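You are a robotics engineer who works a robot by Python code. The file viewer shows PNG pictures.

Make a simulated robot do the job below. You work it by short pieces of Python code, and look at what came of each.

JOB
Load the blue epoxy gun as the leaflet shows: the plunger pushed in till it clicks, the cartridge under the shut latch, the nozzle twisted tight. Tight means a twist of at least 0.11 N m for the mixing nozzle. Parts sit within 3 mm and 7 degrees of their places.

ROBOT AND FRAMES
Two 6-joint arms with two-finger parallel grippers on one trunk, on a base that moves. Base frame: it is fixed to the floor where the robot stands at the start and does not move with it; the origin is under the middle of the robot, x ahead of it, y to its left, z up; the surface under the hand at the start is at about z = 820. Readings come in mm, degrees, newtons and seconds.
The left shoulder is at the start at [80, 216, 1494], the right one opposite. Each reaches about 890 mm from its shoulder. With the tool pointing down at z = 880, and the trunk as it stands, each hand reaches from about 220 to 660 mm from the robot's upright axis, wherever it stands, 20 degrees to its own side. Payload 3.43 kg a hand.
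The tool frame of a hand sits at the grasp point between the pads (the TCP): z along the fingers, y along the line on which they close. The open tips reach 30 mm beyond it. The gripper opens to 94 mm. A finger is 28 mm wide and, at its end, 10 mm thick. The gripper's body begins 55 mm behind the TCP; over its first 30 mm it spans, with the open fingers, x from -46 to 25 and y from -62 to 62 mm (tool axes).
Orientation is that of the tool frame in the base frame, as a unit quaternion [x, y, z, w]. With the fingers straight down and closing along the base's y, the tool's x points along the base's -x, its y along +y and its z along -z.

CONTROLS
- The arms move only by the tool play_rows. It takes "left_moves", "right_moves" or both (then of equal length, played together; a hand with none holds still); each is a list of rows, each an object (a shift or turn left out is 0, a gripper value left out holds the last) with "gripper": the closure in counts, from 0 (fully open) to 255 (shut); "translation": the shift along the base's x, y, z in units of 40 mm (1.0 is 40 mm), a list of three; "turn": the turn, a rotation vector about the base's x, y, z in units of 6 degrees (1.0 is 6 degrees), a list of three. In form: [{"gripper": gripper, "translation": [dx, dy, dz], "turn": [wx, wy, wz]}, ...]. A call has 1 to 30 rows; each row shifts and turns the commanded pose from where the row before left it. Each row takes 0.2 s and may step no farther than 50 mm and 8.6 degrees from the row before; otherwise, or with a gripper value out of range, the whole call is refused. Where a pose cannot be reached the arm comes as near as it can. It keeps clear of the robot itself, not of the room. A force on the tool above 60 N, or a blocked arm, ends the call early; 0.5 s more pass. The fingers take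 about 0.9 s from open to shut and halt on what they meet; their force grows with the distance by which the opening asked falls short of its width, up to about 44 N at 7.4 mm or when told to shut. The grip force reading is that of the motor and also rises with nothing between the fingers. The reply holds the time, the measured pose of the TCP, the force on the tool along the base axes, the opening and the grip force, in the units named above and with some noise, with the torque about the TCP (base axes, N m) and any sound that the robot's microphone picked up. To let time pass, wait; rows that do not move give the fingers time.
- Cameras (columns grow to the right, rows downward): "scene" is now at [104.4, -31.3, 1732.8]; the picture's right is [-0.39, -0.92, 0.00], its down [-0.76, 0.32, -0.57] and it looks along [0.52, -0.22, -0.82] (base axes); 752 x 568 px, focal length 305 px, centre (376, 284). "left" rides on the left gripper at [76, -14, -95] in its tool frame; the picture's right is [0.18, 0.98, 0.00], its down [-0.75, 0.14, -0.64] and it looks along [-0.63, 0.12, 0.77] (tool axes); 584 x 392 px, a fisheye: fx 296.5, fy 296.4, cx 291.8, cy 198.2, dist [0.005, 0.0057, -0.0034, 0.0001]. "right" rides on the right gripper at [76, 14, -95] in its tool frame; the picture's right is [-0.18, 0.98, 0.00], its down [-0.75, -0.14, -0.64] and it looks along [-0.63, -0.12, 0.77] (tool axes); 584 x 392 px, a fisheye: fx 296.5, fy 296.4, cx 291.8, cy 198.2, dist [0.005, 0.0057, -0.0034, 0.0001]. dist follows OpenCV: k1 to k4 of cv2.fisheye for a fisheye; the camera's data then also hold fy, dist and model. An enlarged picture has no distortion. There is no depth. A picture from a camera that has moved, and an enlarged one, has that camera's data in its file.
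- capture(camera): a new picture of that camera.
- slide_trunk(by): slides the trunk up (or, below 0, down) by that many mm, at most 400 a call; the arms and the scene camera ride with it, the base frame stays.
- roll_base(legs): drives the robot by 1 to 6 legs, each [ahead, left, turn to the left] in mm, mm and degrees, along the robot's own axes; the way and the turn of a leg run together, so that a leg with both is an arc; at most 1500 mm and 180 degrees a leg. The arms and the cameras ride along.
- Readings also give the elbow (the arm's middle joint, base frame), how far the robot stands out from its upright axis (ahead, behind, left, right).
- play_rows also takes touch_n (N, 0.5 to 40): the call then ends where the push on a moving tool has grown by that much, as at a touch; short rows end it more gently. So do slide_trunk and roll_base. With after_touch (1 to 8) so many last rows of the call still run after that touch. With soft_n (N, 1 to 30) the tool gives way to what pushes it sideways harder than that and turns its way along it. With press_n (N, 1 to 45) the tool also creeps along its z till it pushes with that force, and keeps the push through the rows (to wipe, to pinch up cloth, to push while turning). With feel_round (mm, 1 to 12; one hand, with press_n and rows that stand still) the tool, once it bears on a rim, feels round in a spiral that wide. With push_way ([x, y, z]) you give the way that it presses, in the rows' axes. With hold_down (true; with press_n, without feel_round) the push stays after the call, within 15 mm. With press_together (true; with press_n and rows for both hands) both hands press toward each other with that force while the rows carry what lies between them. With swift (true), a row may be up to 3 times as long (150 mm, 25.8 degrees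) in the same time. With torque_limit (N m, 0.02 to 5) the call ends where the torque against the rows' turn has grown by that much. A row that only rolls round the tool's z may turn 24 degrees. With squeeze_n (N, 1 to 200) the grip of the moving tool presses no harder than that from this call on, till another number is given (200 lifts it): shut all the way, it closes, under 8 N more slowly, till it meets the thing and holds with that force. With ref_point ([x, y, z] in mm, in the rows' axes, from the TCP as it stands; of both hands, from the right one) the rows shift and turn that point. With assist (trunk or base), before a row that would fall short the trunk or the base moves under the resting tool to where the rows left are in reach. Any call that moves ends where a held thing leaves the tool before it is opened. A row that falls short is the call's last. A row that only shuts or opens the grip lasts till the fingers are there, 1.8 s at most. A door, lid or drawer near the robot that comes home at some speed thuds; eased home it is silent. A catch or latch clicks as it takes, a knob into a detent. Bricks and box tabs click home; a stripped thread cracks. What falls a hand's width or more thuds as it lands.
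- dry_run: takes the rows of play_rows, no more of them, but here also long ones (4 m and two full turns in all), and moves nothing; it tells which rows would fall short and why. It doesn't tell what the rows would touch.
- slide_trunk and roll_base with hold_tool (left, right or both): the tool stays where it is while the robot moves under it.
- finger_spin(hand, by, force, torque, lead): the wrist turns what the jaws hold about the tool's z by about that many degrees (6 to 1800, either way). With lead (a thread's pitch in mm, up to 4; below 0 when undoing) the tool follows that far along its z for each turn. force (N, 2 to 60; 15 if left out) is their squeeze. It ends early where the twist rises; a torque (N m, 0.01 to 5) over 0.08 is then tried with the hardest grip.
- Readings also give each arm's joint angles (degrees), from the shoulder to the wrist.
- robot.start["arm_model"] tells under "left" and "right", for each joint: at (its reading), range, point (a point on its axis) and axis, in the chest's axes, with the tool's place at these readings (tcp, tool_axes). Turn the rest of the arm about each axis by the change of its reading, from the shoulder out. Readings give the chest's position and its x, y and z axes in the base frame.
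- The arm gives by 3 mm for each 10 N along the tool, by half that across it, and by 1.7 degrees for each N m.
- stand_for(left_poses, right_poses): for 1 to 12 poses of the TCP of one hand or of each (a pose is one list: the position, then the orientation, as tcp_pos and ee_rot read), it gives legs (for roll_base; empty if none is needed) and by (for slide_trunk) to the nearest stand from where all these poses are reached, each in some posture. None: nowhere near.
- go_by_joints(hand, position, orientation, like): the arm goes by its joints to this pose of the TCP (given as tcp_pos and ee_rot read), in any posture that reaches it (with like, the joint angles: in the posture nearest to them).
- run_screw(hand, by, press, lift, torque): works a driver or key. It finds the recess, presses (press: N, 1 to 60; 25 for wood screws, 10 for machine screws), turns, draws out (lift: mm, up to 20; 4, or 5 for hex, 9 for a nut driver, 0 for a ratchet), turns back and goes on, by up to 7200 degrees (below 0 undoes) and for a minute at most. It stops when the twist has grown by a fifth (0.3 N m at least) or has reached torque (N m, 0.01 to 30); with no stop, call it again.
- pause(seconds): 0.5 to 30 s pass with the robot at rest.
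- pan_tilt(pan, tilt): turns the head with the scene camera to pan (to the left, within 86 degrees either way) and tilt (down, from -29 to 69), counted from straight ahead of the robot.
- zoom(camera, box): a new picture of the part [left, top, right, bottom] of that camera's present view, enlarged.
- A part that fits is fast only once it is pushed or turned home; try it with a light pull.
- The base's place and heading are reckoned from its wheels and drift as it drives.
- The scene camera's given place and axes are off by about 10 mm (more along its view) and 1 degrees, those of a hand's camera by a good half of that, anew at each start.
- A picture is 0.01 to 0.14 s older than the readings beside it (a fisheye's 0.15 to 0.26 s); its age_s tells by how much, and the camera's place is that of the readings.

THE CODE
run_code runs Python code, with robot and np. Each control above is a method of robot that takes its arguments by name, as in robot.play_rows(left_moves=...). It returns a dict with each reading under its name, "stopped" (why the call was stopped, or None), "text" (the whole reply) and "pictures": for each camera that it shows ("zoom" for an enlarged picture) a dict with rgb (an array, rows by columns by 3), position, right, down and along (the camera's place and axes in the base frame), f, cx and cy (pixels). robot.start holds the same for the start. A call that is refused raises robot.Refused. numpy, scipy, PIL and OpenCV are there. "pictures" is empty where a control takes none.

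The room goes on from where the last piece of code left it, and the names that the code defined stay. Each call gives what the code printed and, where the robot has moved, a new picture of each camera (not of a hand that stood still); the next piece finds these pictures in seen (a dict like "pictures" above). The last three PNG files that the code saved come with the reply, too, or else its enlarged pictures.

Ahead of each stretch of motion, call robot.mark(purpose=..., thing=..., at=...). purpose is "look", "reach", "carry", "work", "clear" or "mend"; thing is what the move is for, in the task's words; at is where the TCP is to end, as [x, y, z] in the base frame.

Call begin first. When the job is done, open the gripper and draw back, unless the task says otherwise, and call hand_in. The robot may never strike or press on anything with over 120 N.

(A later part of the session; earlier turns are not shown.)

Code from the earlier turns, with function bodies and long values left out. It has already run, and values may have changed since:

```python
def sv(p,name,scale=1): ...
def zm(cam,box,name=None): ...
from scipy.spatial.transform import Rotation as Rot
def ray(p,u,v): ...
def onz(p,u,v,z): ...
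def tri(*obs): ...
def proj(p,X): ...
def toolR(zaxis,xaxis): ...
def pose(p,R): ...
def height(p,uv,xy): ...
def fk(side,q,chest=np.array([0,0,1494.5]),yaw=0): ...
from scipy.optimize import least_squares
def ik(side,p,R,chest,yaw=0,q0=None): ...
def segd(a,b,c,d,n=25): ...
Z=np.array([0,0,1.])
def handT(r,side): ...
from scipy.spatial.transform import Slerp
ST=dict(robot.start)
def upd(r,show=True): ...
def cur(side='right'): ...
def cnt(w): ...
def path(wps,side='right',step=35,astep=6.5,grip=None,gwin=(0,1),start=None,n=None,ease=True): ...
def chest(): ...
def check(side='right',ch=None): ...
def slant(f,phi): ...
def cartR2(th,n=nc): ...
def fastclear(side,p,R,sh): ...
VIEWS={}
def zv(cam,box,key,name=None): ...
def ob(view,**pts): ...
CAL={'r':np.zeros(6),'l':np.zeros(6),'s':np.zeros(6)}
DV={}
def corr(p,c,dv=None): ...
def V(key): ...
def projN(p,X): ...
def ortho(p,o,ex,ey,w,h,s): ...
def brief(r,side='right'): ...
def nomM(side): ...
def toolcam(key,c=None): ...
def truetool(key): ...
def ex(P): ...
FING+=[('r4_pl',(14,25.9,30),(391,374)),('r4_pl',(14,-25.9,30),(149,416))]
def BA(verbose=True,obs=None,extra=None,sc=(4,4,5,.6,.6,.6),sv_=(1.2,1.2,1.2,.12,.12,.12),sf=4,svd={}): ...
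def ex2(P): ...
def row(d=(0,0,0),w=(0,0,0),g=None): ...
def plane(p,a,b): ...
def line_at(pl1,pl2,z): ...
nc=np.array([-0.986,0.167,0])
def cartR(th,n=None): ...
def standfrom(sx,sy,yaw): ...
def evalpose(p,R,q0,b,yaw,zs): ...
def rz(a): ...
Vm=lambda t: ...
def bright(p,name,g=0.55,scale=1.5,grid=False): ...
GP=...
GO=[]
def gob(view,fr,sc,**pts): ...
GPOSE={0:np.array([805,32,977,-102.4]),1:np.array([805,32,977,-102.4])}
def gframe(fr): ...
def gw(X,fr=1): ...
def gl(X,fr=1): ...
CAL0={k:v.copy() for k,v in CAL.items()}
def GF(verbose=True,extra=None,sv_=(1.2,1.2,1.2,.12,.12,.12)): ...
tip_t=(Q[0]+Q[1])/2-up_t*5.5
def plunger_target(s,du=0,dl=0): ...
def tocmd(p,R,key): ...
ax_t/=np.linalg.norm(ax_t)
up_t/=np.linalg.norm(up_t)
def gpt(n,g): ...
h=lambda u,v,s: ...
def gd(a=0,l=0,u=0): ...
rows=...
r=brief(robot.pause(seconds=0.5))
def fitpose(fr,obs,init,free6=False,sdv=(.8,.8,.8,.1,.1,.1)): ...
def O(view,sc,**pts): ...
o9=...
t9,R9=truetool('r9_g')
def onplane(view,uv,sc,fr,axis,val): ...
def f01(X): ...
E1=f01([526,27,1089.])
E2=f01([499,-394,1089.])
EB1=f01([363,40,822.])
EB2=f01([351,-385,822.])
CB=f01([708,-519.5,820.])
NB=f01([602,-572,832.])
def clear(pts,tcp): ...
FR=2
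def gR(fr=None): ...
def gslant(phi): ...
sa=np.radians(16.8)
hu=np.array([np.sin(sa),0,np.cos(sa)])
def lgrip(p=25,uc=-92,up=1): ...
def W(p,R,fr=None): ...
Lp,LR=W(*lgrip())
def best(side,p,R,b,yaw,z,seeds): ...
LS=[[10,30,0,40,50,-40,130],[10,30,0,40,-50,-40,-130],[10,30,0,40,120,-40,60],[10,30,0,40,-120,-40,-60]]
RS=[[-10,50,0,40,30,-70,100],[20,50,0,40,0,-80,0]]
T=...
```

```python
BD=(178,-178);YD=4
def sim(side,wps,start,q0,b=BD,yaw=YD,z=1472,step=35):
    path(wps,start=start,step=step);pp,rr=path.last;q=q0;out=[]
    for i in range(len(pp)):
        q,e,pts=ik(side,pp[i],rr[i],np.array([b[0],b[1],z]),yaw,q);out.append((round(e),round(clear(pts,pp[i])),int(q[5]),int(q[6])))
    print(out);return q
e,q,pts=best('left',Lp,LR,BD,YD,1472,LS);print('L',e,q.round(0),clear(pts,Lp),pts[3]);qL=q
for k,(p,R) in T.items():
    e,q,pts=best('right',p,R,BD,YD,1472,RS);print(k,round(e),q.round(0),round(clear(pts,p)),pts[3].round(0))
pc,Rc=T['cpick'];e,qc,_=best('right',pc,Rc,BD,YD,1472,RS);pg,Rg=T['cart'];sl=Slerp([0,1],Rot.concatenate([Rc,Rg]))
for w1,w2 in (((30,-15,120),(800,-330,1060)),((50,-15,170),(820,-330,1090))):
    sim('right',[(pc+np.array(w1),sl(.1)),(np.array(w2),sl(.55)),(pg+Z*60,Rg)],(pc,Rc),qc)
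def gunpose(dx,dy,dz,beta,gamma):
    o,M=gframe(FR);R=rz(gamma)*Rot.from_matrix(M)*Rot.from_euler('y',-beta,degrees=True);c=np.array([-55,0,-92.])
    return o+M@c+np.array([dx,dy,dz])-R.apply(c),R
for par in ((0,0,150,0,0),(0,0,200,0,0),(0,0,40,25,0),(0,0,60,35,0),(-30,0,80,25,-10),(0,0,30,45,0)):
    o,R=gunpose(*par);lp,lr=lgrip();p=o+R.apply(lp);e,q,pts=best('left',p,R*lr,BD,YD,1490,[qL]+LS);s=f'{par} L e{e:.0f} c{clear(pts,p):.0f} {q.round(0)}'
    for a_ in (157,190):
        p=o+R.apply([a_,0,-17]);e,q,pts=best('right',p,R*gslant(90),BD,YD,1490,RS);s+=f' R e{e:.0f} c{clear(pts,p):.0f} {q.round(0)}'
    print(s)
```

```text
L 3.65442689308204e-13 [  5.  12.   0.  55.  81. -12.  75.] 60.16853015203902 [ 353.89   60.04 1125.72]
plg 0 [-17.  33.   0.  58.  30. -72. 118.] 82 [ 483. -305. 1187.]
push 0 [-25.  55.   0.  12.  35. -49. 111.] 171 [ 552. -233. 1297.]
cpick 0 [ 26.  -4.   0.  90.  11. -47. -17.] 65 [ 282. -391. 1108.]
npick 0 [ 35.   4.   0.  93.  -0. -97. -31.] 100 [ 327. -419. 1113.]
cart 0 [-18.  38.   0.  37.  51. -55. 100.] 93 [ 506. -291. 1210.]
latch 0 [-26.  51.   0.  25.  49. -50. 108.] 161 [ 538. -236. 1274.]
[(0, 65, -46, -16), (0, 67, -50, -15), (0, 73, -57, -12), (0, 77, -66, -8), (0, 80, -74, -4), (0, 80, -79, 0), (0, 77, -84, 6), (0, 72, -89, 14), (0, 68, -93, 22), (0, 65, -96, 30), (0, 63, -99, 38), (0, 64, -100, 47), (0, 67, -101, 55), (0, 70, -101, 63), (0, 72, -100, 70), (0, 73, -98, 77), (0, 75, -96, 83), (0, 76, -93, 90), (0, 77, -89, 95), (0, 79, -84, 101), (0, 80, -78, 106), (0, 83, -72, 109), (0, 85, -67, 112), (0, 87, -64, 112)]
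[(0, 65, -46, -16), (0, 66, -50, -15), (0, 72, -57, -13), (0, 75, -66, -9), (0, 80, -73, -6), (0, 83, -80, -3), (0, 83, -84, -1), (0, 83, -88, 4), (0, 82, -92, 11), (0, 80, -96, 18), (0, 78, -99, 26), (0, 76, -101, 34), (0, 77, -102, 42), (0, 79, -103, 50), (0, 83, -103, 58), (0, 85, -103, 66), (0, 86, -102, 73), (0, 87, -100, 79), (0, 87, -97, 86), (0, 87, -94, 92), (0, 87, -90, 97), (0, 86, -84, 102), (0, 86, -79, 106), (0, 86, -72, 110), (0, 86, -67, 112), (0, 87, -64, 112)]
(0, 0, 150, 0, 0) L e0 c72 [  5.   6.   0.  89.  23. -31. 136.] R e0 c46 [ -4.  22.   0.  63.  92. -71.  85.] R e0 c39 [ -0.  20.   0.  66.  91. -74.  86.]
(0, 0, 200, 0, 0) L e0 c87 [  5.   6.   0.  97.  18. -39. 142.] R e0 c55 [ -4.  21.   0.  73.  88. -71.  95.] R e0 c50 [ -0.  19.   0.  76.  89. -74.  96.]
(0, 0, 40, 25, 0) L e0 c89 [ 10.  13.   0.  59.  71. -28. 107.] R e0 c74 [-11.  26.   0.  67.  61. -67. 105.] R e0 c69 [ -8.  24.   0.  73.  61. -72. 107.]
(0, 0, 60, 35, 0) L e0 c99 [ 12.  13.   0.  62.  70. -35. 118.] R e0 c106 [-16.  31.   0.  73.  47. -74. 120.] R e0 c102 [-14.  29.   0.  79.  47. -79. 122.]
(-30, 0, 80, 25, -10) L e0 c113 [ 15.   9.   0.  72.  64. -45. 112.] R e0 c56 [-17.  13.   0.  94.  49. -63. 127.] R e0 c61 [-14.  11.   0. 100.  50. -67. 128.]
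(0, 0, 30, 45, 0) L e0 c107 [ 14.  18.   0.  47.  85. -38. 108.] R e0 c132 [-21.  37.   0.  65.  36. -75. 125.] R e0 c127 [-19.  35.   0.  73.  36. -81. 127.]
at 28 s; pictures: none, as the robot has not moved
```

```python
bx,by,yw=ST['robot x, y, heading'];dth=np.radians(YD-yw)
dl=rz(-yw).apply([BD[0]-bx,BD[1]-by,0])[:2];leg2=np.linalg.solve(Vm(dth),dl);print(leg2,np.degrees(dth))
preL=Lp-LR.apply([0,0,125])+Z*32
pl_now=np.array([bx,by,0])+rz(yw-YD).apply(preL-np.array([BD[0],BD[1],0]));Rl_now=rz(yw-YD)*LR
print(preL,pl_now,np.degrees((Rl_now*cur('left')[1].inv()).magnitude()))
lrows=path([(pl_now,Rl_now)],side='left',astep=7.5,grip=(94,42),gwin=(.1,.9));check('left')
t,R=cur();pw=t+gd(45,0,45)
rr_=path([(t+gd(26,0,1),R),(pw,R)],step=14);rrows=rr_+[row()]*(len(lrows)-len(rr_));print(len(rr_),len(lrows))
print(robot.dry_run(left_moves=lrows,right_moves=rrows)['text'])
ql=ik('left',pl_now,Rl_now,*chest(),[5,-5,0,85,25,-35,135])[0];qr=ST['right_joint angles']
for s in np.linspace(.001,1,9):
    b=np.array([bx,by])+rz(yw).apply(np.r_[Vm(dth*s)@leg2*s,0])[:2];y_=yw+np.degrees(dth*s)
    tc,Rt,pts=fk('left',ql,np.r_[b,1504],y_);qr,e,pr_=ik('right',pw,R,np.r_[b,1504],y_,qr)
    print(b.round(0),round(y_),'L',tc.round(0),round(clear(pts,tc)),'R',round(e),round(clear(pr_,pw)),qr.round(0))
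```

```text
[169.28 250.14] -49.9
[702.51  97.83 968.99] [278.66 109.48 968.99] 145.783706926417
0 [ 374.  174. 1141.] e0 clr224 [  -1.   41.    0.   73.    0. -114.   16.] elb [ 187.  -69. 1254.]
1 [ 372.  172. 1138.] e0 clr223 [  -1.   40.    0.   73.    2. -113.   18.] elb [ 183.  -70. 1250.]
2 [ 368.  170. 1132.] e0 clr221 [   0.   38.    0.   75.    5. -112.   23.] elb [ 175.  -72. 1243.]
3 [ 364.  167. 1123.] e0 clr218 [   2.   36.    0.   77.    9. -111.   29.] elb [ 163.  -77. 1233.]
4 [ 359.  164. 1115.] e0 clr215 [   4.   34.    0.   80.   13. -109.   34.] elb [ 151.  -83. 1223.]
5 [ 354.  161. 1106.] e0 clr213 [   5.   31.    0.   82.   17. -107.   40.] elb [ 139.  -91. 1213.]
6 [ 350.  157. 1098.] e0 clr210 [   7.   28.    0.   84.   20. -104.   45.] elb [ 127. -100. 1203.]
7 [ 345.  154. 1089.] e0 clr207 [   8.   26.    0.   86.   23. -101.   50.] elb [ 115. -111. 1193.]
8 [ 340.  151. 1081.] e0 clr204 [ 10.  23.   0.  88.  26. -97.  55.] elb [ 104. -123. 1184.]
9 [ 336.  148. 1072.] e0 clr202 [ 11.  20.   0.  90.  29. -93.  59.] elb [  93. -137. 1175.]
10 [ 331.  145. 1064.] e0 clr199 [ 12.  17.   0.  91.  31. -89.  63.] elb [  83. -151. 1167.]
11 [ 326.  141. 1055.] e0 clr197 [ 13.  14.   0.  92.  33. -84.  67.] elb [  74. -167. 1161.]
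12 [ 321.  138. 1047.] e0 clr194 [ 14.  11.   0.  93.  36. -79.  71.] elb [  65. -183. 1155.]
13 [ 317.  135. 1038.] e0 clr192 [ 15.   8.   0.  94.  38. -74.  75.] elb [  57. -199. 1150.]
14 [ 312.  132. 1030.] e0 clr189 [ 15.   5.   0.  95.  39. -69.  79.] elb [  50. -215. 1146.]
15 [ 307.  129. 1021.] e0 clr187 [ 16.   2.   0.  95.  41. -63.  82.] elb [  44. -231. 1143.]
16 [ 303.  126. 1013.] e0 clr185 [ 16.  -0.   0.  95.  43. -57.  86.] elb [  38. -247. 1141.]
17 [ 298.  122. 1004.] e0 clr182 [ 15.  -3.   0.  95.  45. -50.  89.] elb [  33. -261. 1140.]
18 [293. 119. 995.] e0 clr180 [ 15.  -5.   0.  94.  46. -44.  93.] elb [  28. -274. 1140.]
19 [289. 116. 987.] e0 clr178 [ 14.  -7.   0.  93.  47. -37.  97.] elb [  24. -285. 1140.]
20 [284. 113. 978.] e0 clr176 [ 12.  -9.   0.  92.  48. -30. 102.] elb [  19. -294. 1140.]
21 [280. 111. 972.] e0 clr174 [ 11. -10.   0.  91.  48. -25. 106.] elb [  16. -300. 1140.]
22 [279. 109. 969.] e0 clr173 [ 10. -10.   0.  90.  48. -22. 109.] elb [  15. -302. 1141.]
8 22
every row is in reach
[ 152. -469.] 54 L [277. 110. 969.] 175 R 0 111 [ 15.  27.   0.  69.  23. -69. 138.]
[ 141. -433.] 48 L [329. 129. 969.] 151 R 0 113 [ 11.  28.   0.  67.  24. -69. 135.]
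[ 134. -396.] 41 L [382. 143. 969.] 134 R 0 114 [  7.  29.   0.  65.  25. -69. 133.]
[ 131. -358.] 35 L [436. 150. 969.] 122 R 0 114 [  3.  30.   0.  64.  26. -70. 130.]
[ 133. -321.] 29 L [491. 152. 969.] 112 R 0 114 [ -1.  31.   0.  63.  27. -71. 128.]
[ 138. -283.] 23 L [545. 148. 969.] 104 R 0 112 [ -5.  31.   0.  62.  28. -72. 125.]
[ 148. -247.] 16 L [599. 137. 969.] 99 R 0 111 [ -8.  31.   0.  62.  29. -73. 123.]
[ 161. -212.] 10 L [652. 121. 969.] 94 R 0 108 [-12.  31.   0.  63.  30. -74. 121.]
[ 178. -178.] 4 L [702. 100. 969.] 88 R 0 105 [-16.  30.   0.  64.  30. -76. 119.]
at 28 s; pictures: scene
```

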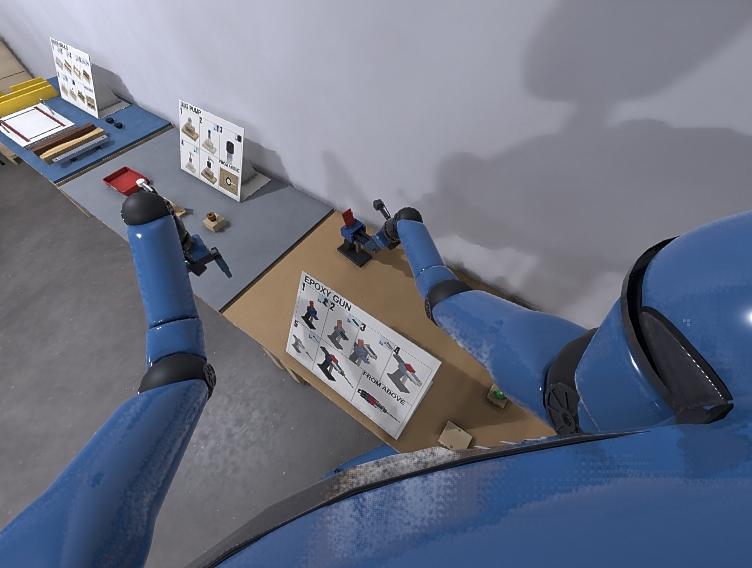

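```python
robot.mark(purpose='reach',thing='epoxy gun (its handle, to hold it)',at=[float(v) for v in Lp])
r=brief(robot.play_rows(left_moves=lrows,right_moves=rrows));print(ST['left_tcp_pos'],ST['left_joint angles'],ST['left_opening'])
zv('scene',[335,205,395,265],'s10_g');bright(VIEWS['s10_g'],'a.png',g=.7,scale=1)
```

```text
{'stopped': None, 't': 33.3, 'tcp_pos': [797.3, -89.1, 1028.2], 'ee_rot': [0.74, 0.602, 0.235, -0.189], 'ft_force': [0.6, 0.7, -0.7], 'wrist_torque': [-0.02, 0.02, -0.03], 'opening': 34.6, 'grasp_force': 44.6, 'joint angles': [14.6, 26.9, 0.0, 69.3, 22.6, -69.1, 138.2], 'chest position': [153.8, -469.9, 1503.9]}
key left joints allow a turn about the tool's z of [280.0, -60.0]
key right joints allow a turn about the tool's z of [30.0, -310.0]
[278.5, 109.3, 968.8] [10.0, -9.8, 0.0, 90.2, 47.7, -22.2, 109.0] 42.3
at 33 s; pictures: scene, right, left, a.png
```

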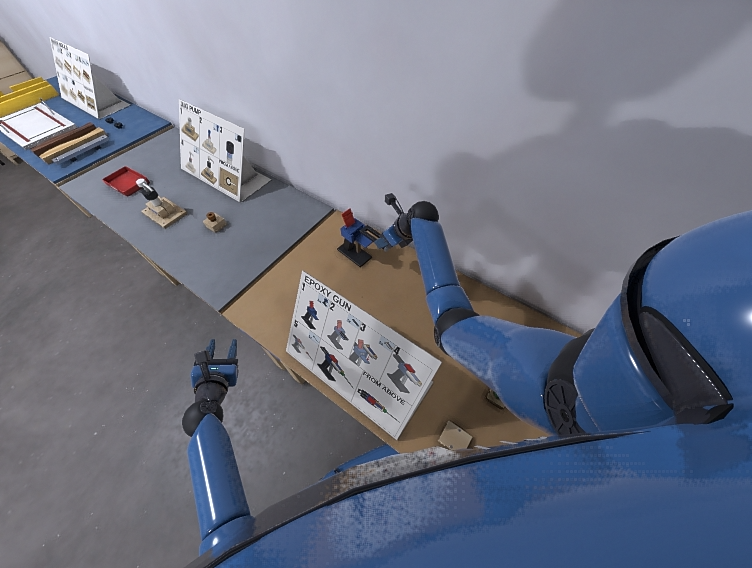

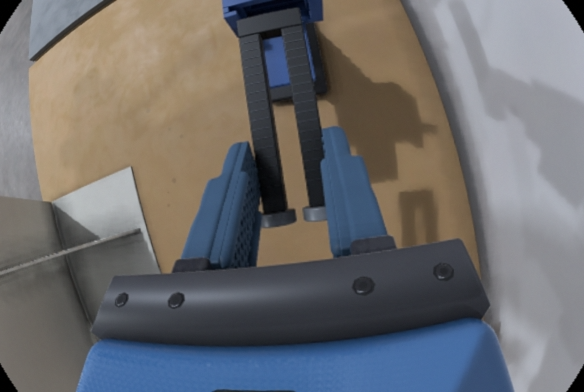

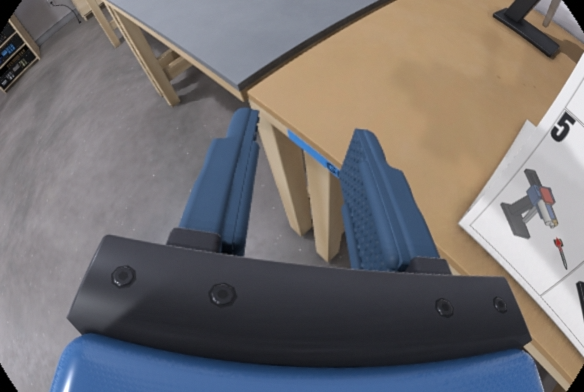

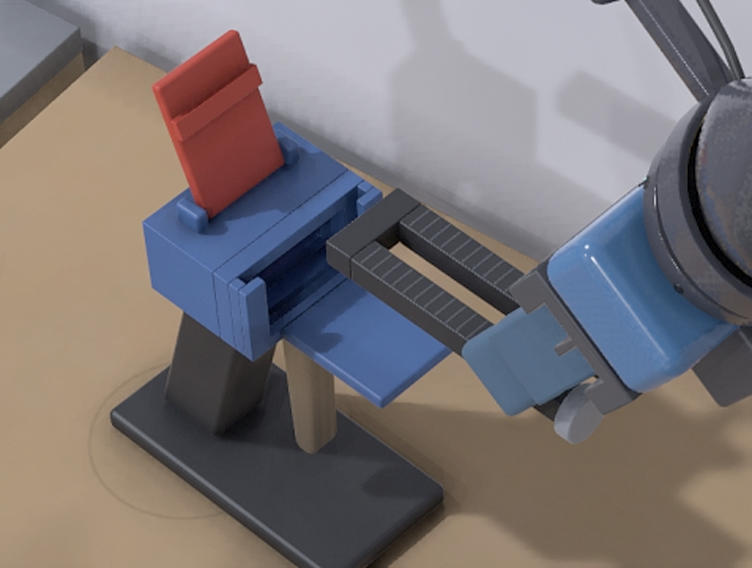

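```python
r=upd(robot.roll_base(legs=[[float(leg2[0]),float(leg2[1]),float(np.degrees(dth))]],hold_tool='right'))
r=upd(robot.pause(seconds=0.5),False)
```

```text
t: 40.6
left_tcp_pos: [688.8, 119.3, 968.9]
left_ee_rot: [0.825, -0.147, 0.54, -0.076]
left_ft_force: [-0.1, 0.5, 0.5]
left_wrist_torque: [0.0, 0.0, -0.02]
left_opening: 42.3
left_grasp_force: 0.1
left_joint angles: [10.0, -9.8, 0.0, 90.3, 47.8, -22.3, 108.8]
left_elbow: [206.5, 42.2, 1140.9]
right_tcp_pos: [789.3, -65.2, 1028.2]
right_ee_rot: [0.733, 0.61, 0.234, -0.192]
right_ft_force: [0.0, 0.0, -0.3]
right_wrist_torque: [-0.03, 0.02, -0.01]
right_opening: 34.6
right_grasp_force: 44.5
right_joint angles: [-16.2, 29.8, 0.0, 64.6, 30.0, -75.6, 119.8]
right_elbow: [472.5, -301.9, 1208.7]
trunk travel left (down, up): [-836.0, 4.0]
robot x, y, heading: [170.6, -169.9, 5.9]
stands out: [667.0, 406.0, 361.0, 350.0]
chest position: [172.2, -174.4, 1505.1]
chest axes: [[0.9949, 0.101, 0.0002], [-0.101, 0.9949, -0.0001], [-0.0002, 0.0, 1.0]]
head pan, tilt: [-22.8, 55.4]
at 41 s; pictures: scene, right, left
```

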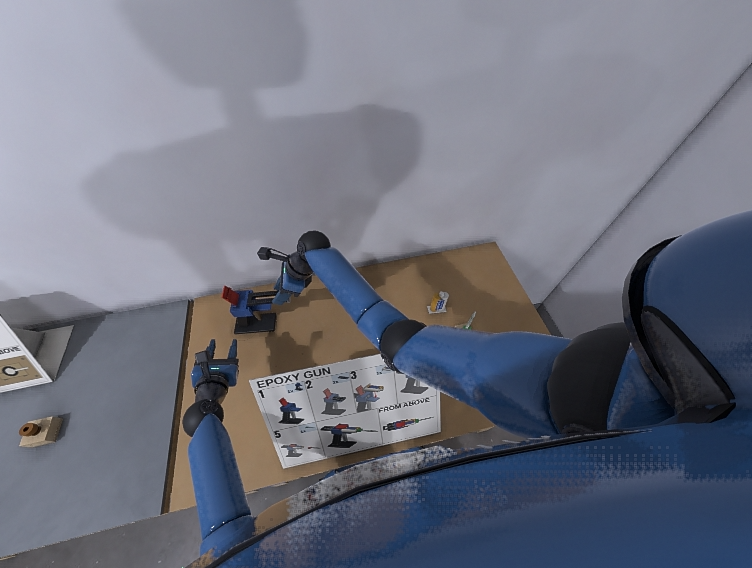

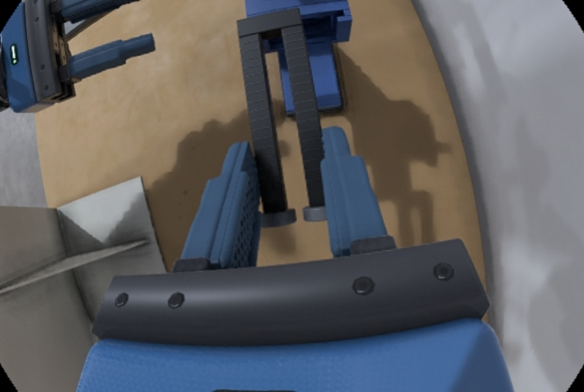

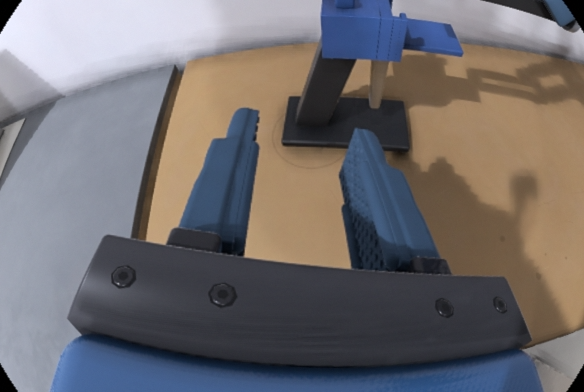

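```python
zv('left',[270,0,470,160],'l11_g');bright(VIEWS['l11_g'],'a.png',scale=2,g=.6)
zv('right',[230,0,370,125],'r11_g');bright(VIEWS['r11_g'],'b.png',scale=1.5)
zv('scene',[210,270,290,345],'s11_g');bright(VIEWS['s11_g'],'c.png',g=.7)
```

```text
at 41 s; pictures: a.png, b.png, c.png
```

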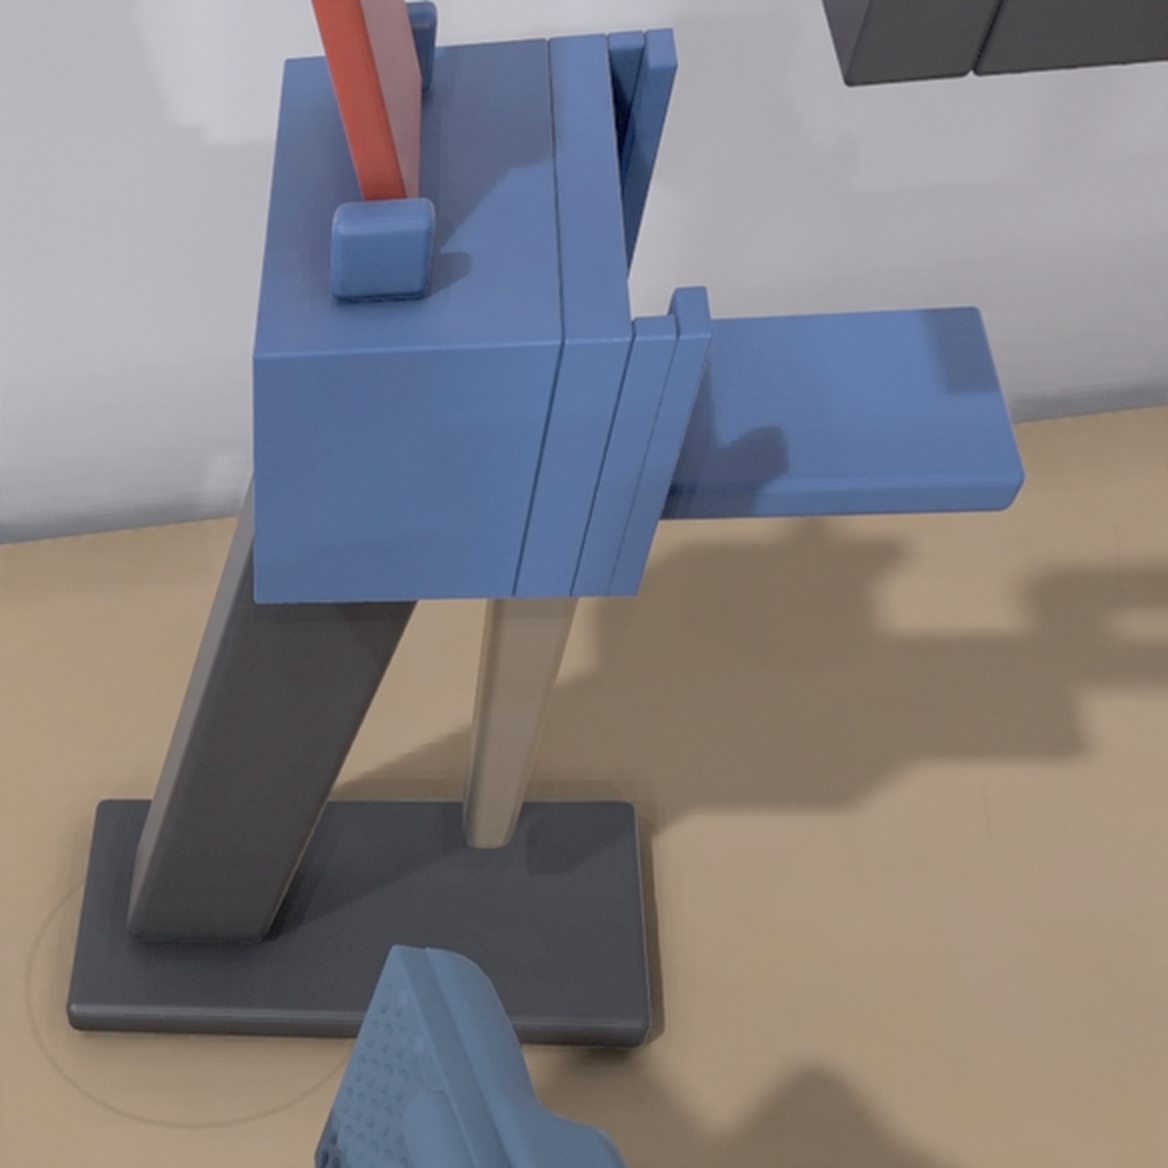

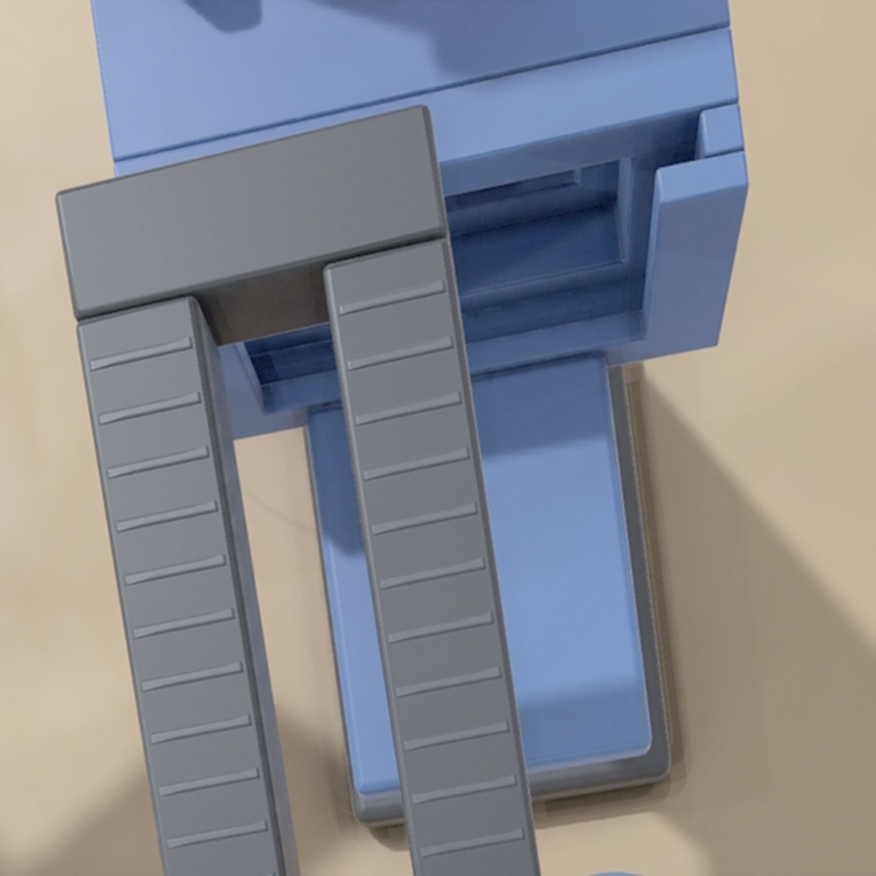

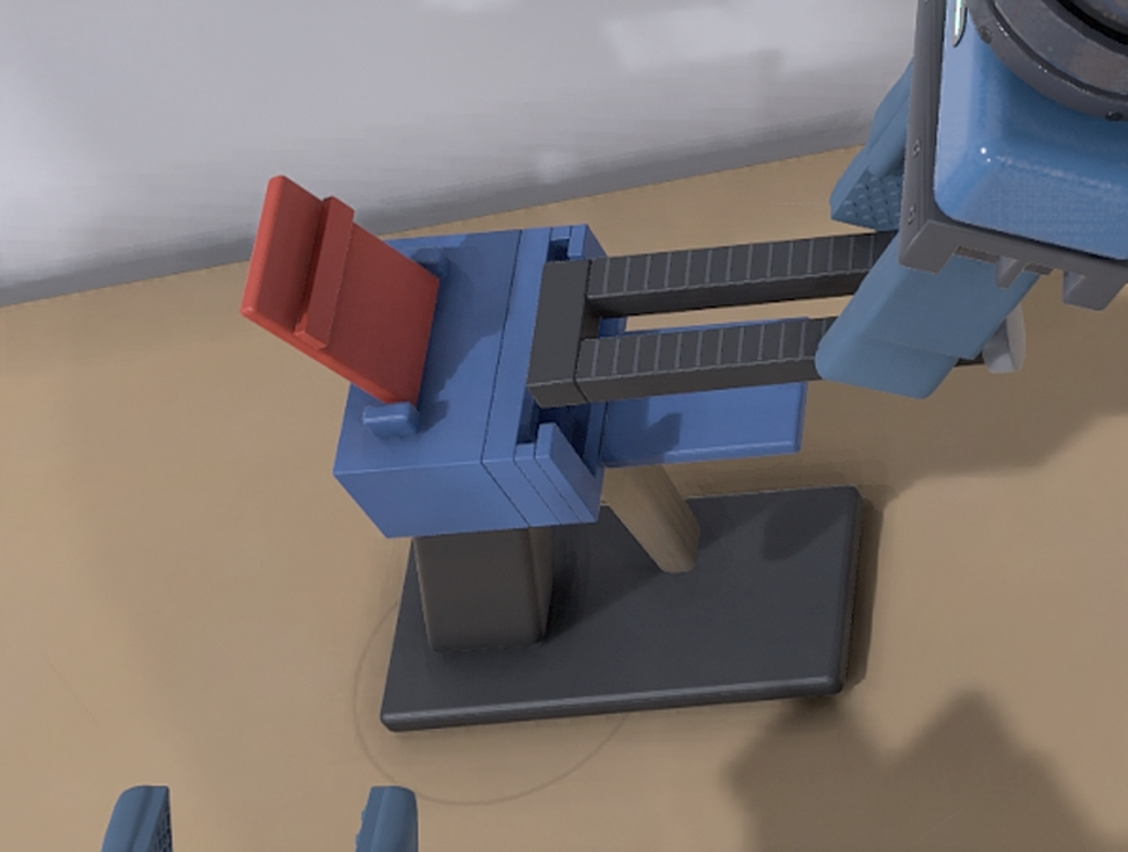

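```python
zv('left',[205,90,405,230],'l11_f');bright(VIEWS['l11_f'],'a.png',scale=1.5,g=.7)
zv('scene',[170,330,470,490],'s11_e');bright(VIEWS['s11_e'],'b.png',scale=1.5,g=.9)
zv('scene',[415,280,490,340],'s11_p');bright(VIEWS['s11_p'],'c.png',scale=1,g=.8)
```

```text
at 41 s; pictures: a.png, b.png, c.png
```

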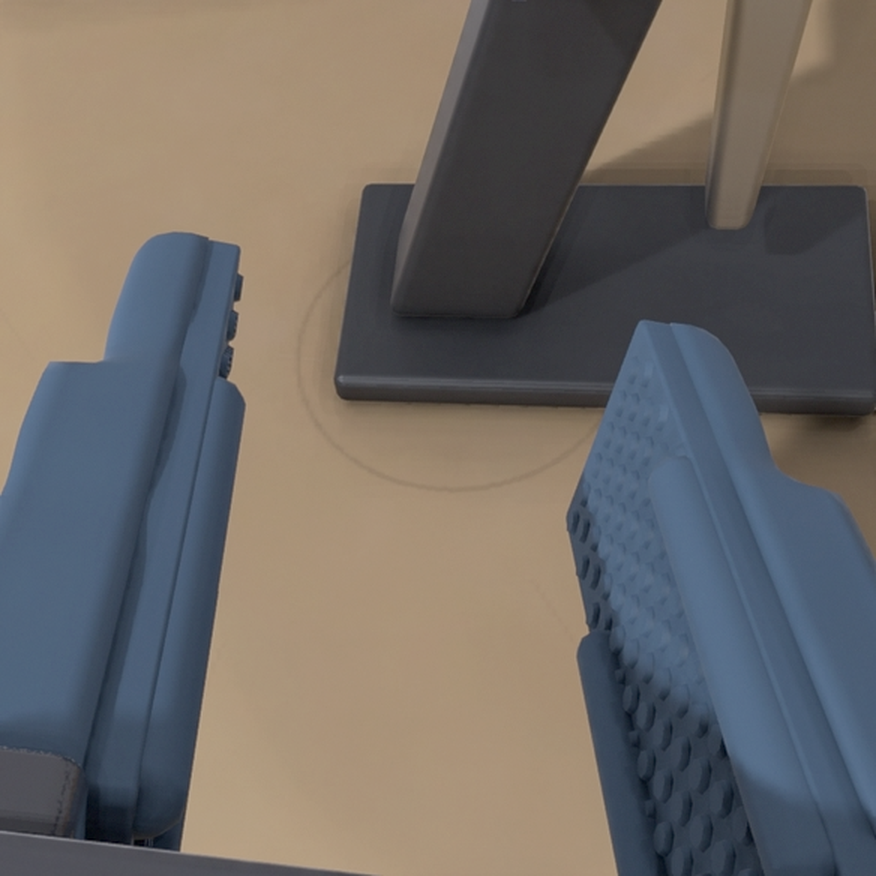

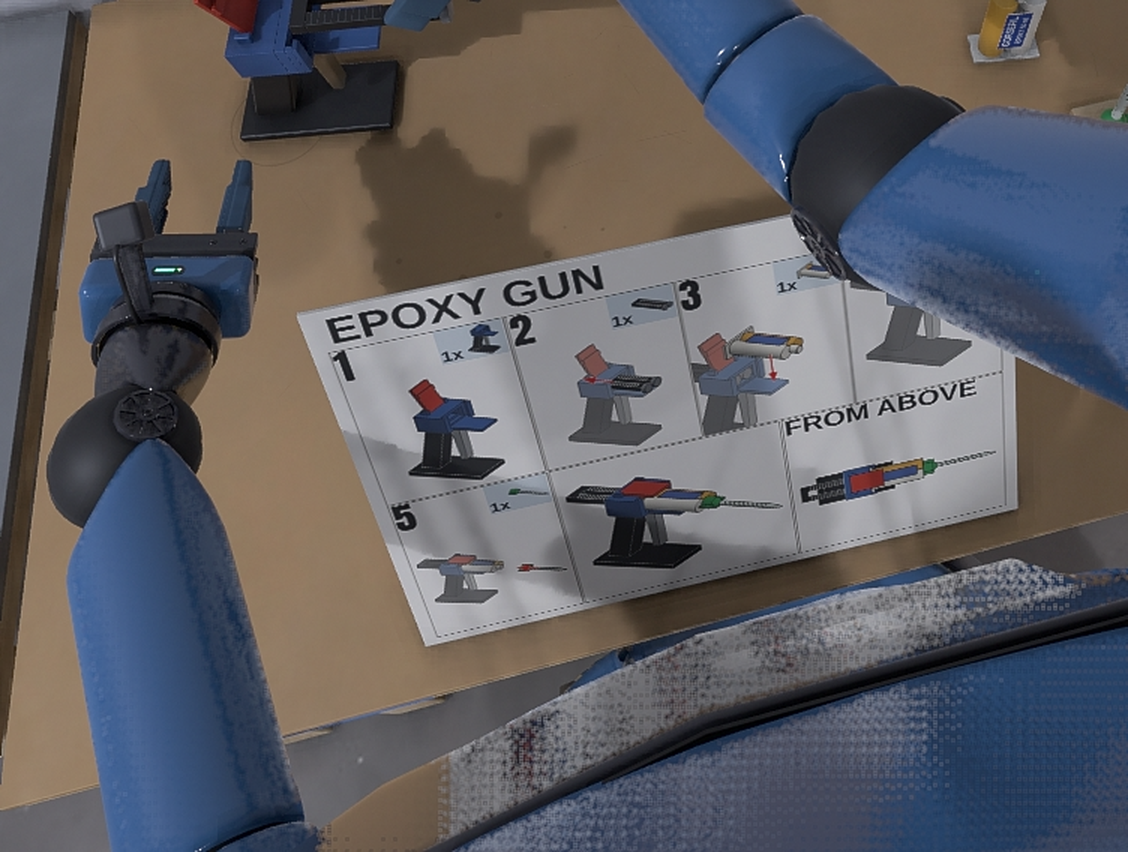

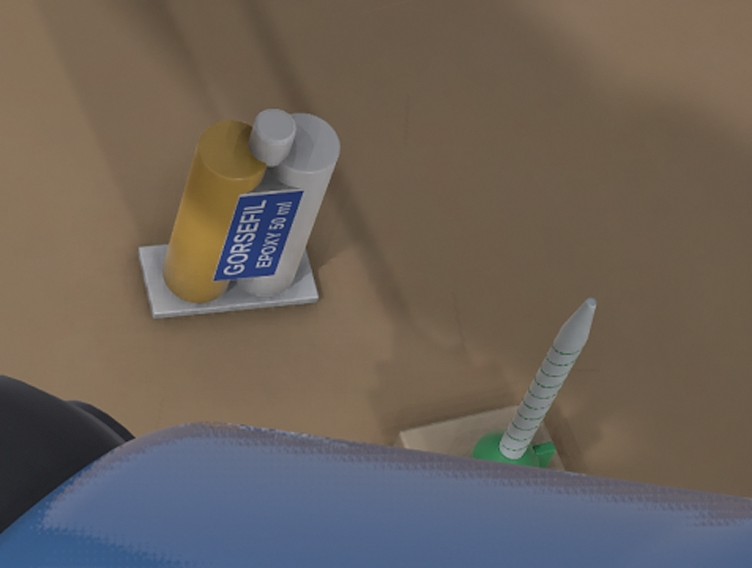

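```python
for v_,k_,uv_ in o9: GO.append((v_,2,k_,uv_))
gob('l11_g',3,2,t4n=(254,356),t4f=(286,59),t3n=(563,341),t3f=(548,39),t2n=(634,338),t2f=(608,35),t1n=(681,335),t1f=(646,32),t0n=(711,333),t0f=(673,30),l0n=(706,288),l0f=(677,64),b4n=(255,602),b3n=(514,596),b2n=(573,596),b0n=(639,595),s1n=(1025,476),s1f=(978,307),Brn=(68,1008),Bfn=(651,1023),Bff=(634,802),Brf=(99,800))
gob('r11_g',3,1.5,t3n=(113,160),t3f=(732,28),t2f=(739,103),t1f=(744,150),t0f=(748,182),l0f=(662,202),l1f=(658,168),b0f=(718,345),u0n=(264,413),u0f=(643,337),ptf=(632,157),pbf=(627,262),prf=(615,206),cbf=(580,183),s0f=(606,353),s0n=(305,410),s1f=(652,752))
gob('s11_g',3,1.5,t4n=(333,472),t3n=(482,462),t0n=(550,458),t0f=(587,224),t3f=(521,230),b4n=(386,537),b0n=(596,521),Lan=(243,309),Laf=(276,176),s1n=(802,445),Brn=(380,717),Bfn=(842,682),Bff=(860,487))
FING+=[('l11_f',(14,-21.15,30),h(241,246,1.5)),('l11_f',(14,21.15,30),h(641,321,1.5)),('l11_f',(-14,21.15,30),h(566,523,1.5))]
GPOSE[3]=GPOSE[2].copy()
def GF(verbose=True,sv_=(1.2,1.2,1.2,.12,.12,.12)):
    keys=list(GP);st=sorted({o[0].split('_')[0] for o in GO});vs={o[0] for o in GO};g0=dict(GP);frs=sorted({o[1] for o in GO});nf=4*len(frs)
    x0=np.r_[[GP[k] for k in keys],np.ravel([GPOSE[f] for f in frs]),CAL['r'],CAL['l'],CAL['s'],np.zeros(6*len(st))];n=len(keys)
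    def res(x):
        GP.update(zip(keys,x[:n]))
        for i,f in enumerate(frs):GPOSE[f]=x[n+4*i:n+4*i+4]
        for i,k in enumerate('rls'):CAL[k]=x[n+nf+6*i:n+nf+6+6*i]
        for i,s in enumerate(st):DV[s]=x[n+nf+18+6*i:n+nf+24+6*i]
        cams={v:V(v) for v in vs};fr_={f:gframe(f) for f in frs}
        r=[(proj(cams[v],fr_[fr][0]+fr_[fr][1]@np.array(gpt(k,GP)))-uv)/(2.5 if k[0] in'BLs' else 1.) for v,fr,k,uv in GO]
        r+=[(CAL['r']-CAL0['r'])/[1,1,1.2,.25,.25,.25],CAL['l']/[4,4,5,.6,.6,.6],(CAL['s']-CAL0['s'])/[6,6,8,.4,.4,.4]]
        r+=[DV[s]/np.array(sv_) for s in st]
        zs=np.array([GPOSE[f][2] for f in frs]);r.append((zs-zs.mean())/.6);r.append((x[:n]-[g0[k] for k in keys])/50)
        for v,X,uv in FING: r.append((proj(toolcam(v),X)-uv)/4)
        return np.concatenate(r)
    s=least_squares(res,x0);res(s.x)
    print('cost',round(s.cost,1),{k:round(float(v),1) for k,v in GP.items()});print(GPOSE);print(CAL)
    if verbose:
        for v in sorted(vs):print(v,DV[v.split('_')[0]],np.round(np.sqrt(np.mean([np.sum((proj(V(v),gw(gpt(k,GP),fr))-uv)**2) for vv,fr,k,uv in GO if vv==v])),1))
        print('fing',[(proj(toolcam(v),X)-uv).round(0).tolist() for v,X,uv in FING])
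GF();FR=3
print('handle',[onplane('l11_g',q,2,3,1,-12) for q in [(417,602),(330,800),(268,935),(128,930),(256,602)]])
print('handle s',[onplane('s11_g',q,1.5,3,2,-GP['hb']) for q in [(430,650),(542,642)]])
print('trigger',[onplane('l11_g',q,2,3,1,-5) for q in [(497,600),(578,600),(472,845),(510,845)]])
print('lug',[onplane('l11_g',q,2,3,2,0) for q in [(335,300),(430,296)]])
for z in (1085,1089): print('E1',onz(V('s11_e'),*h(298,313,1.5),z))
print('EB',onz(V('s11_e'),*h(429,646,1.5),822),onz(V('s11_e'),*h(1017,507,1.5),822))
print('cart',[onz(V('s11_p'),*q,823) for q in [(139,246),(153,313),(318,298)]],onz(V('s11_p'),592,301,957))
```

```text
cost 123.1 {'W': 34.5, 'H': 34.3, 't1': 3.5, 't2': 8.6, 't3': 16.4, 't4': 53.2, 'wl': 25.1, 'ws': 30.5, 'hu': 28.9, 'sw': 19.6, 'hs': 30.3, 'sl': 51.1, 'wp': 23.4, 'hp': 5.6, 'bw': 31.4, 'bf': 30.8, 'br': 97.3, 'hb': 143.3, 'la': 54.9, 'lu': 53.3, 'lw': 19.4, 'hq': 27.1, 'wc': 18.4, 'hc': 21.6}
{0: array([ 818.3 ,   34.93,  970.62, -101.45]), 1: array([ 821.25,   27.19,  970.72, -101.88]), 2: array([ 824.07,   34.92,  970.75, -101.56]), 3: array([ 825.3 ,   35.1 ,  970.89, -101.51])}
{'r': array([ 2.86,  0.16, -0.6 ,  0.7 , -0.75, -0.28]), 'l': array([-5.81,  0.62, 11.  , -1.14,  0.42, -0.31]), 's': array([-5.73,  6.49, 12.3 , -0.76, -0.52, -0.13])}
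l0_g [-0.1   0.03 -0.05  0.02  0.01 -0.  ] 0.9
l11_g [-0.72 -0.43 -0.62 -0.03  0.09 -0.  ] 1.7
l3_g [ 0.1  -0.03  0.54  0.   -0.02  0.  ] 1.0
l7_g [ 0.16  0.09 -0.35 -0.04 -0.01  0.01] 1.8
r11_g [ 0.09  0.06  0.15  0.1  -0.08 -0.03] 1.6
r7_g [ 0.57  0.18 -0.02 -0.04 -0.04  0.08] 1.7
r8_g [-0.17  0.11  0.36  0.03  0.13 -0.04] 2.2
r9_g [-0.14  0.22  0.08  0.    0.05 -0.04] 1.2
s11_g [ 0.63  0.37 -0.11  0.06 -0.03  0.02] 1.6
s7_g [-0.09 -0.11 -0.08 -0.01  0.01 -0.01] 1.4
s8_g [-0.48 -0.27  0.18  0.01 -0.01 -0.04] 1.6
s9_g [ 0.14 -0.22 -0.09 -0.04 -0.07  0.01] 1.4
fing [[1.0, -1.0], [2.0, 3.0], [1.0, 2.0], [1.0, 0.0], [-1.0, 2.0], [-2.0, -1.0], [2.0, -2.0], [-3.0, 0.0], [3.0, -1.0], [3.0, -0.0], [-2.0, -2.0], [-3.0, 0.0]]
handle [array([-28.5 , -12.  , -52.78]), array([-40.74, -12.  , -96.94]), array([ -52.92,  -12.  , -138.7 ]), array([ -85.16,  -12.  , -137.81]), array([-54.9 , -12.  , -52.17])]
handle s [array([ -87.01,  -10.47, -143.3 ]), array([ -55.27,  -10.89, -143.3 ])]
trigger [array([-14.8 ,  -5.  , -58.29]), array([ -1.58,  -5.  , -58.6 ]), array([ -10.69,   -5.  , -116.85]), array([  -2.98,   -5.  , -116.77])]
lug [array([-43.82, -23.85,   0.  ]), array([-32.2, -24.1,   0. ])]
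E1 [ 543.22   16.68 1085.  ]
E1 [ 541.6   15.4 1089. ]
EB [393.23  29.73 822.  ] [ 358.11 -386.19  822.  ]
cart [array([ 729.86, -498.68,  823.  ]), array([ 703.03, -493.18,  823.  ]), array([ 691.66, -551.51,  823.  ])] [ 606.35 -576.7   957.  ]
at 41 s; pictures: none, as the robot has not moved
```

```python
E1=np.array([540,16,1089.]);E2=np.array([505,-401,1089.]);EB1=np.array([392,30,822.]);EB2=np.array([358,-387,822.])
sa=np.radians(15.9);hu=np.array([np.sin(sa),0,np.cos(sa)]);hn=np.array([np.cos(sa),0,-np.sin(sa)])
def lgrip(p=25,uc=-92,back=19):
    a=np.radians(p);z=np.array([0,1,0])*np.cos(a)-hu*np.sin(a);x=(hu*np.cos(a)+np.array([0,1,0])*np.sin(a))
    c=np.array([-55.4+(uc+92)*np.tan(sa),0,uc]);return c-z*back,toolR(z,x)
Lp,LR=W(*lgrip());Lc,LRc=tocmd(Lp,LR,'l11_g');print(Lp,Lc,np.degrees((LRc*LR.inv()).as_rotvec()))
lp_,lr_=lgrip()
for nm,X in [('tip top front',(14,30.3,30)),('tip bottom front',(-14,30.3,30)),('mid top front',(14,30.3,8)),('tip bottom rear',(-14,-30.3,30)),('palm low',(-46,62,-55)),('palm top',(25,62,-55)),('cam',(76,-14,-95))]: print(nm,(lp_+lr_.apply(X)).round(1))
tl,Rl=cur('left');c0,y0=chest()
mid=Lc-LRc.apply([0,0,52])
rows=path([(Lc-LRc.apply([0,0,85])+np.array([0,4,0]),LRc),(mid,LRc),(Lc,LRc)],side='left',start=(tl-Z*33,Rl),step=20);check('left',(c0-Z*33,y0))
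T={'plg':W(np.array([110,0,13]),gslant(35)),'push':W(np.array([15,0,4]),gslant(35))}
for z in (1472,1462):
  for k,(p,R) in T.items():
    e,q,pts=best('right',p,R,c0[:2],y0,z,RS);print(z,k,round(e),q.round(0),round(clear(pts,p)),pts[3].round(0))
```

```text
[819.05  90.67 886.61] [819.58  92.62 886.56] [-0.07 -0.18  0.15]
tip top front [-24.1  15.9 -92.6]
tip bottom front [ -31.     4.1 -117. ]
mid top front [-21.5  -4.1 -83.6]
tip bottom rear [ -89.3    4.1 -100.4]
palm low [   1.4  -86.5 -119. ]
palm top [ 19.  -56.5 -57.1]
cam [-36.8 -71.2  24.4]
0 [689. 119. 936.] e0 clr101 [ 10. -10.   0.  90.  48. -22. 109.] elb [ 206.   42. 1109.]
1 [695. 117. 935.] e0 clr99 [  9.  -9.   0.  89.  48. -22. 109.] elb [ 212.   44. 1108.]
2 [707. 113. 932.] e0 clr94 [  8.  -7.   0.  87.  48. -21. 110.] elb [ 223.   47. 1108.]
3 [723. 107. 927.] e0 clr88 [  7.  -4.   0.  83.  48. -20. 109.] elb [ 239.   51. 1108.]
4 [739. 103. 922.] e0 clr84 [  6.  -2.   0.  79.  50. -19. 107.] elb [ 256.   54. 1109.]
5 [755.  99. 916.] e0 clr79 [  5.   1.   0.  75.  53. -17. 105.] elb [ 273.   57. 1111.]
6 [770.  96. 908.] e0 clr75 [  4.   4.   0.  70.  57. -15. 101.] elb [ 292.   59. 1113.]
7 [786.  95. 901.] e0 clr73 [  3.   7.   0.  65.  63. -14.  95.] elb [ 312.   62. 1118.]
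8 [802.  93. 894.] e0 clr71 [  3.  11.   0.  58.  72. -12.  85.] elb [ 334.   64. 1123.]
9 [814.  93. 889.] e0 clr69 [  2.  14.   0.  53.  83. -11.  75.] elb [ 352.   66. 1129.]
10 [820.  93. 887.] e0 clr68 [  2.  15.   0.  50.  89. -11.  69.] elb [ 360.   67. 1133.]
1472 plg 0 [-15.  32.   0.  59.  30. -73. 118.] 78 [ 483. -301. 1184.]
1472 push 0 [-23.  52.   0.  20.  33. -53. 114.] 154 [ 544. -234. 1276.]
1462 plg 0 [-15.  32.   0.  61.  30. -74. 119.] 70 [ 482. -301. 1174.]
1462 push 0 [-23.  49.   0.  28.  32. -57. 117.] 137 [ 535. -239. 1251.]
at 41 s; pictures: none, as the robot has not moved
```

```python
t11,R11=truetool('r11_g');tip_c=tip_t+.5*up_t
tp=gl(t11+R11.apply(tip_c),3);print('tip',tp,gframe(3)[1].T@R11.apply(ax_t),gframe(3)[1].T@R11.apply(up_t))
print('tip by left cam',tri((V('l11_g'),*h(846,85,2)),(V('s11_g'),*h(541,407,1.5)))[1],gl(tri((V('l11_g'),*h(846,85,2)),(V('s11_g'),*h(541,407,1.5)))[0],3))
tc=toolcam('l11_f');o,d=ray(tc,*h(105,362,1.5));print('step',o+d*(9-o[0])/d[0]);o,d=ray(tc,*h(50,362,1.5));print('step',o+d*(9-o[0])/d[0])
Lp,LR=W(*lgrip(back=21));Lc,LRc=tocmd(Lp,LR,'l11_g')
if tp[0]>10:
    robot.mark(purpose='reach',thing='epoxy gun (its handle, to hold it)',at=[float(v) for v in Lc])
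    r=brief(robot.slide_trunk(by=-33),'left')
    mid=Lc-LRc.apply([0,0,36])
    rows=path([(Lc-LRc.apply([0,0,80])+np.array([0,4,0]),LRc),(mid,LRc)],side='left',step=20,grip=(42,40.5))
    d=robot.dry_run(left_moves=rows);print(d['text'])
    if 'short' not in d['text']:
        r=brief(robot.play_rows(left_moves=rows),'left');r=upd(robot.pause(seconds=0.5),False);print(mid)
        zv('left',[190,0,450,230],'l12_g');bright(VIEWS['l12_g'],'a.png',scale=1.5,g=.6)
        zv('scene',[200,260,300,360],'s12_g');bright(VIEWS['s12_g'],'b.png',g=.7)
```

```text
tip [  6.85 -15.96  28.11] [ 1.    0.02 -0.  ] [ 0. -0.  1.]
tip by left cam [0.0, 0.0] [  5.97 -34.02  22.76]
step [  9.   -32.07  11.07]
step [  9.   -36.75   9.47]
at 41 s; pictures: none, as the robot has not moved
```

```python
robot.mark(purpose='reach',thing='epoxy gun (its handle, to hold it)',at=[float(v) for v in Lc])
r=brief(robot.slide_trunk(by=-33),'left')
mid=Lc-LRc.apply([0,0,36])
rows=path([(Lc-LRc.apply([0,0,80])+np.array([0,4,0]),LRc),(mid,LRc)],side='left',step=20,grip=(42,40.5))
d=robot.dry_run(left_moves=rows);print(d['text'])
if 'short' not in d['text']:
    r=brief(robot.play_rows(left_moves=rows),'left');r=upd(robot.pause(seconds=0.5),False);print(mid)
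    zv('left',[190,0,450,230],'l12_g');bright(VIEWS['l12_g'],'a.png',scale=1.5,g=.6)
    zv('scene',[200,260,300,360],'s12_g');bright(VIEWS['s12_g'],'b.png',g=.7)
```

```text
{'stopped': None, 't': 42.2, 'tcp_pos': [688.7, 117.7, 935.6], 'ee_rot': [0.825, -0.147, 0.54, -0.077], 'ft_force': [0.2, -0.4, 0.6], 'wrist_torque': [-0.02, 0.01, 0.0], 'opening': 42.3, 'grasp_force': 0.1, 'joint angles': [10.0, -9.7, 0.0, 89.6, 48.6, -22.0, 107.8], 'chest position': [173.2, -173.8, 1473.6]}
every row is in reach
{'stopped': None, 't': 44.7, 'tcp_pos': [785.5, 96.0, 900.3], 'ee_rot': [0.823, -0.158, 0.542, -0.064], 'ft_force': [1.1, 0.4, 0.1], 'wrist_torque': [0.01, -0.02, -0.01], 'opening': 41.2, 'grasp_force': 0.1, 'joint angles': [3.5, 7.3, 0.0, 64.3, 64.4, -13.6, 93.1], 'chest position': [173.7, -173.6, 1473.6]}
key left joints allow a turn about the tool's z of [270.0, -80.0]
[784.91  95.12 901.9 ]
at 45 s; pictures: scene, right, left, a.png, b.png
```

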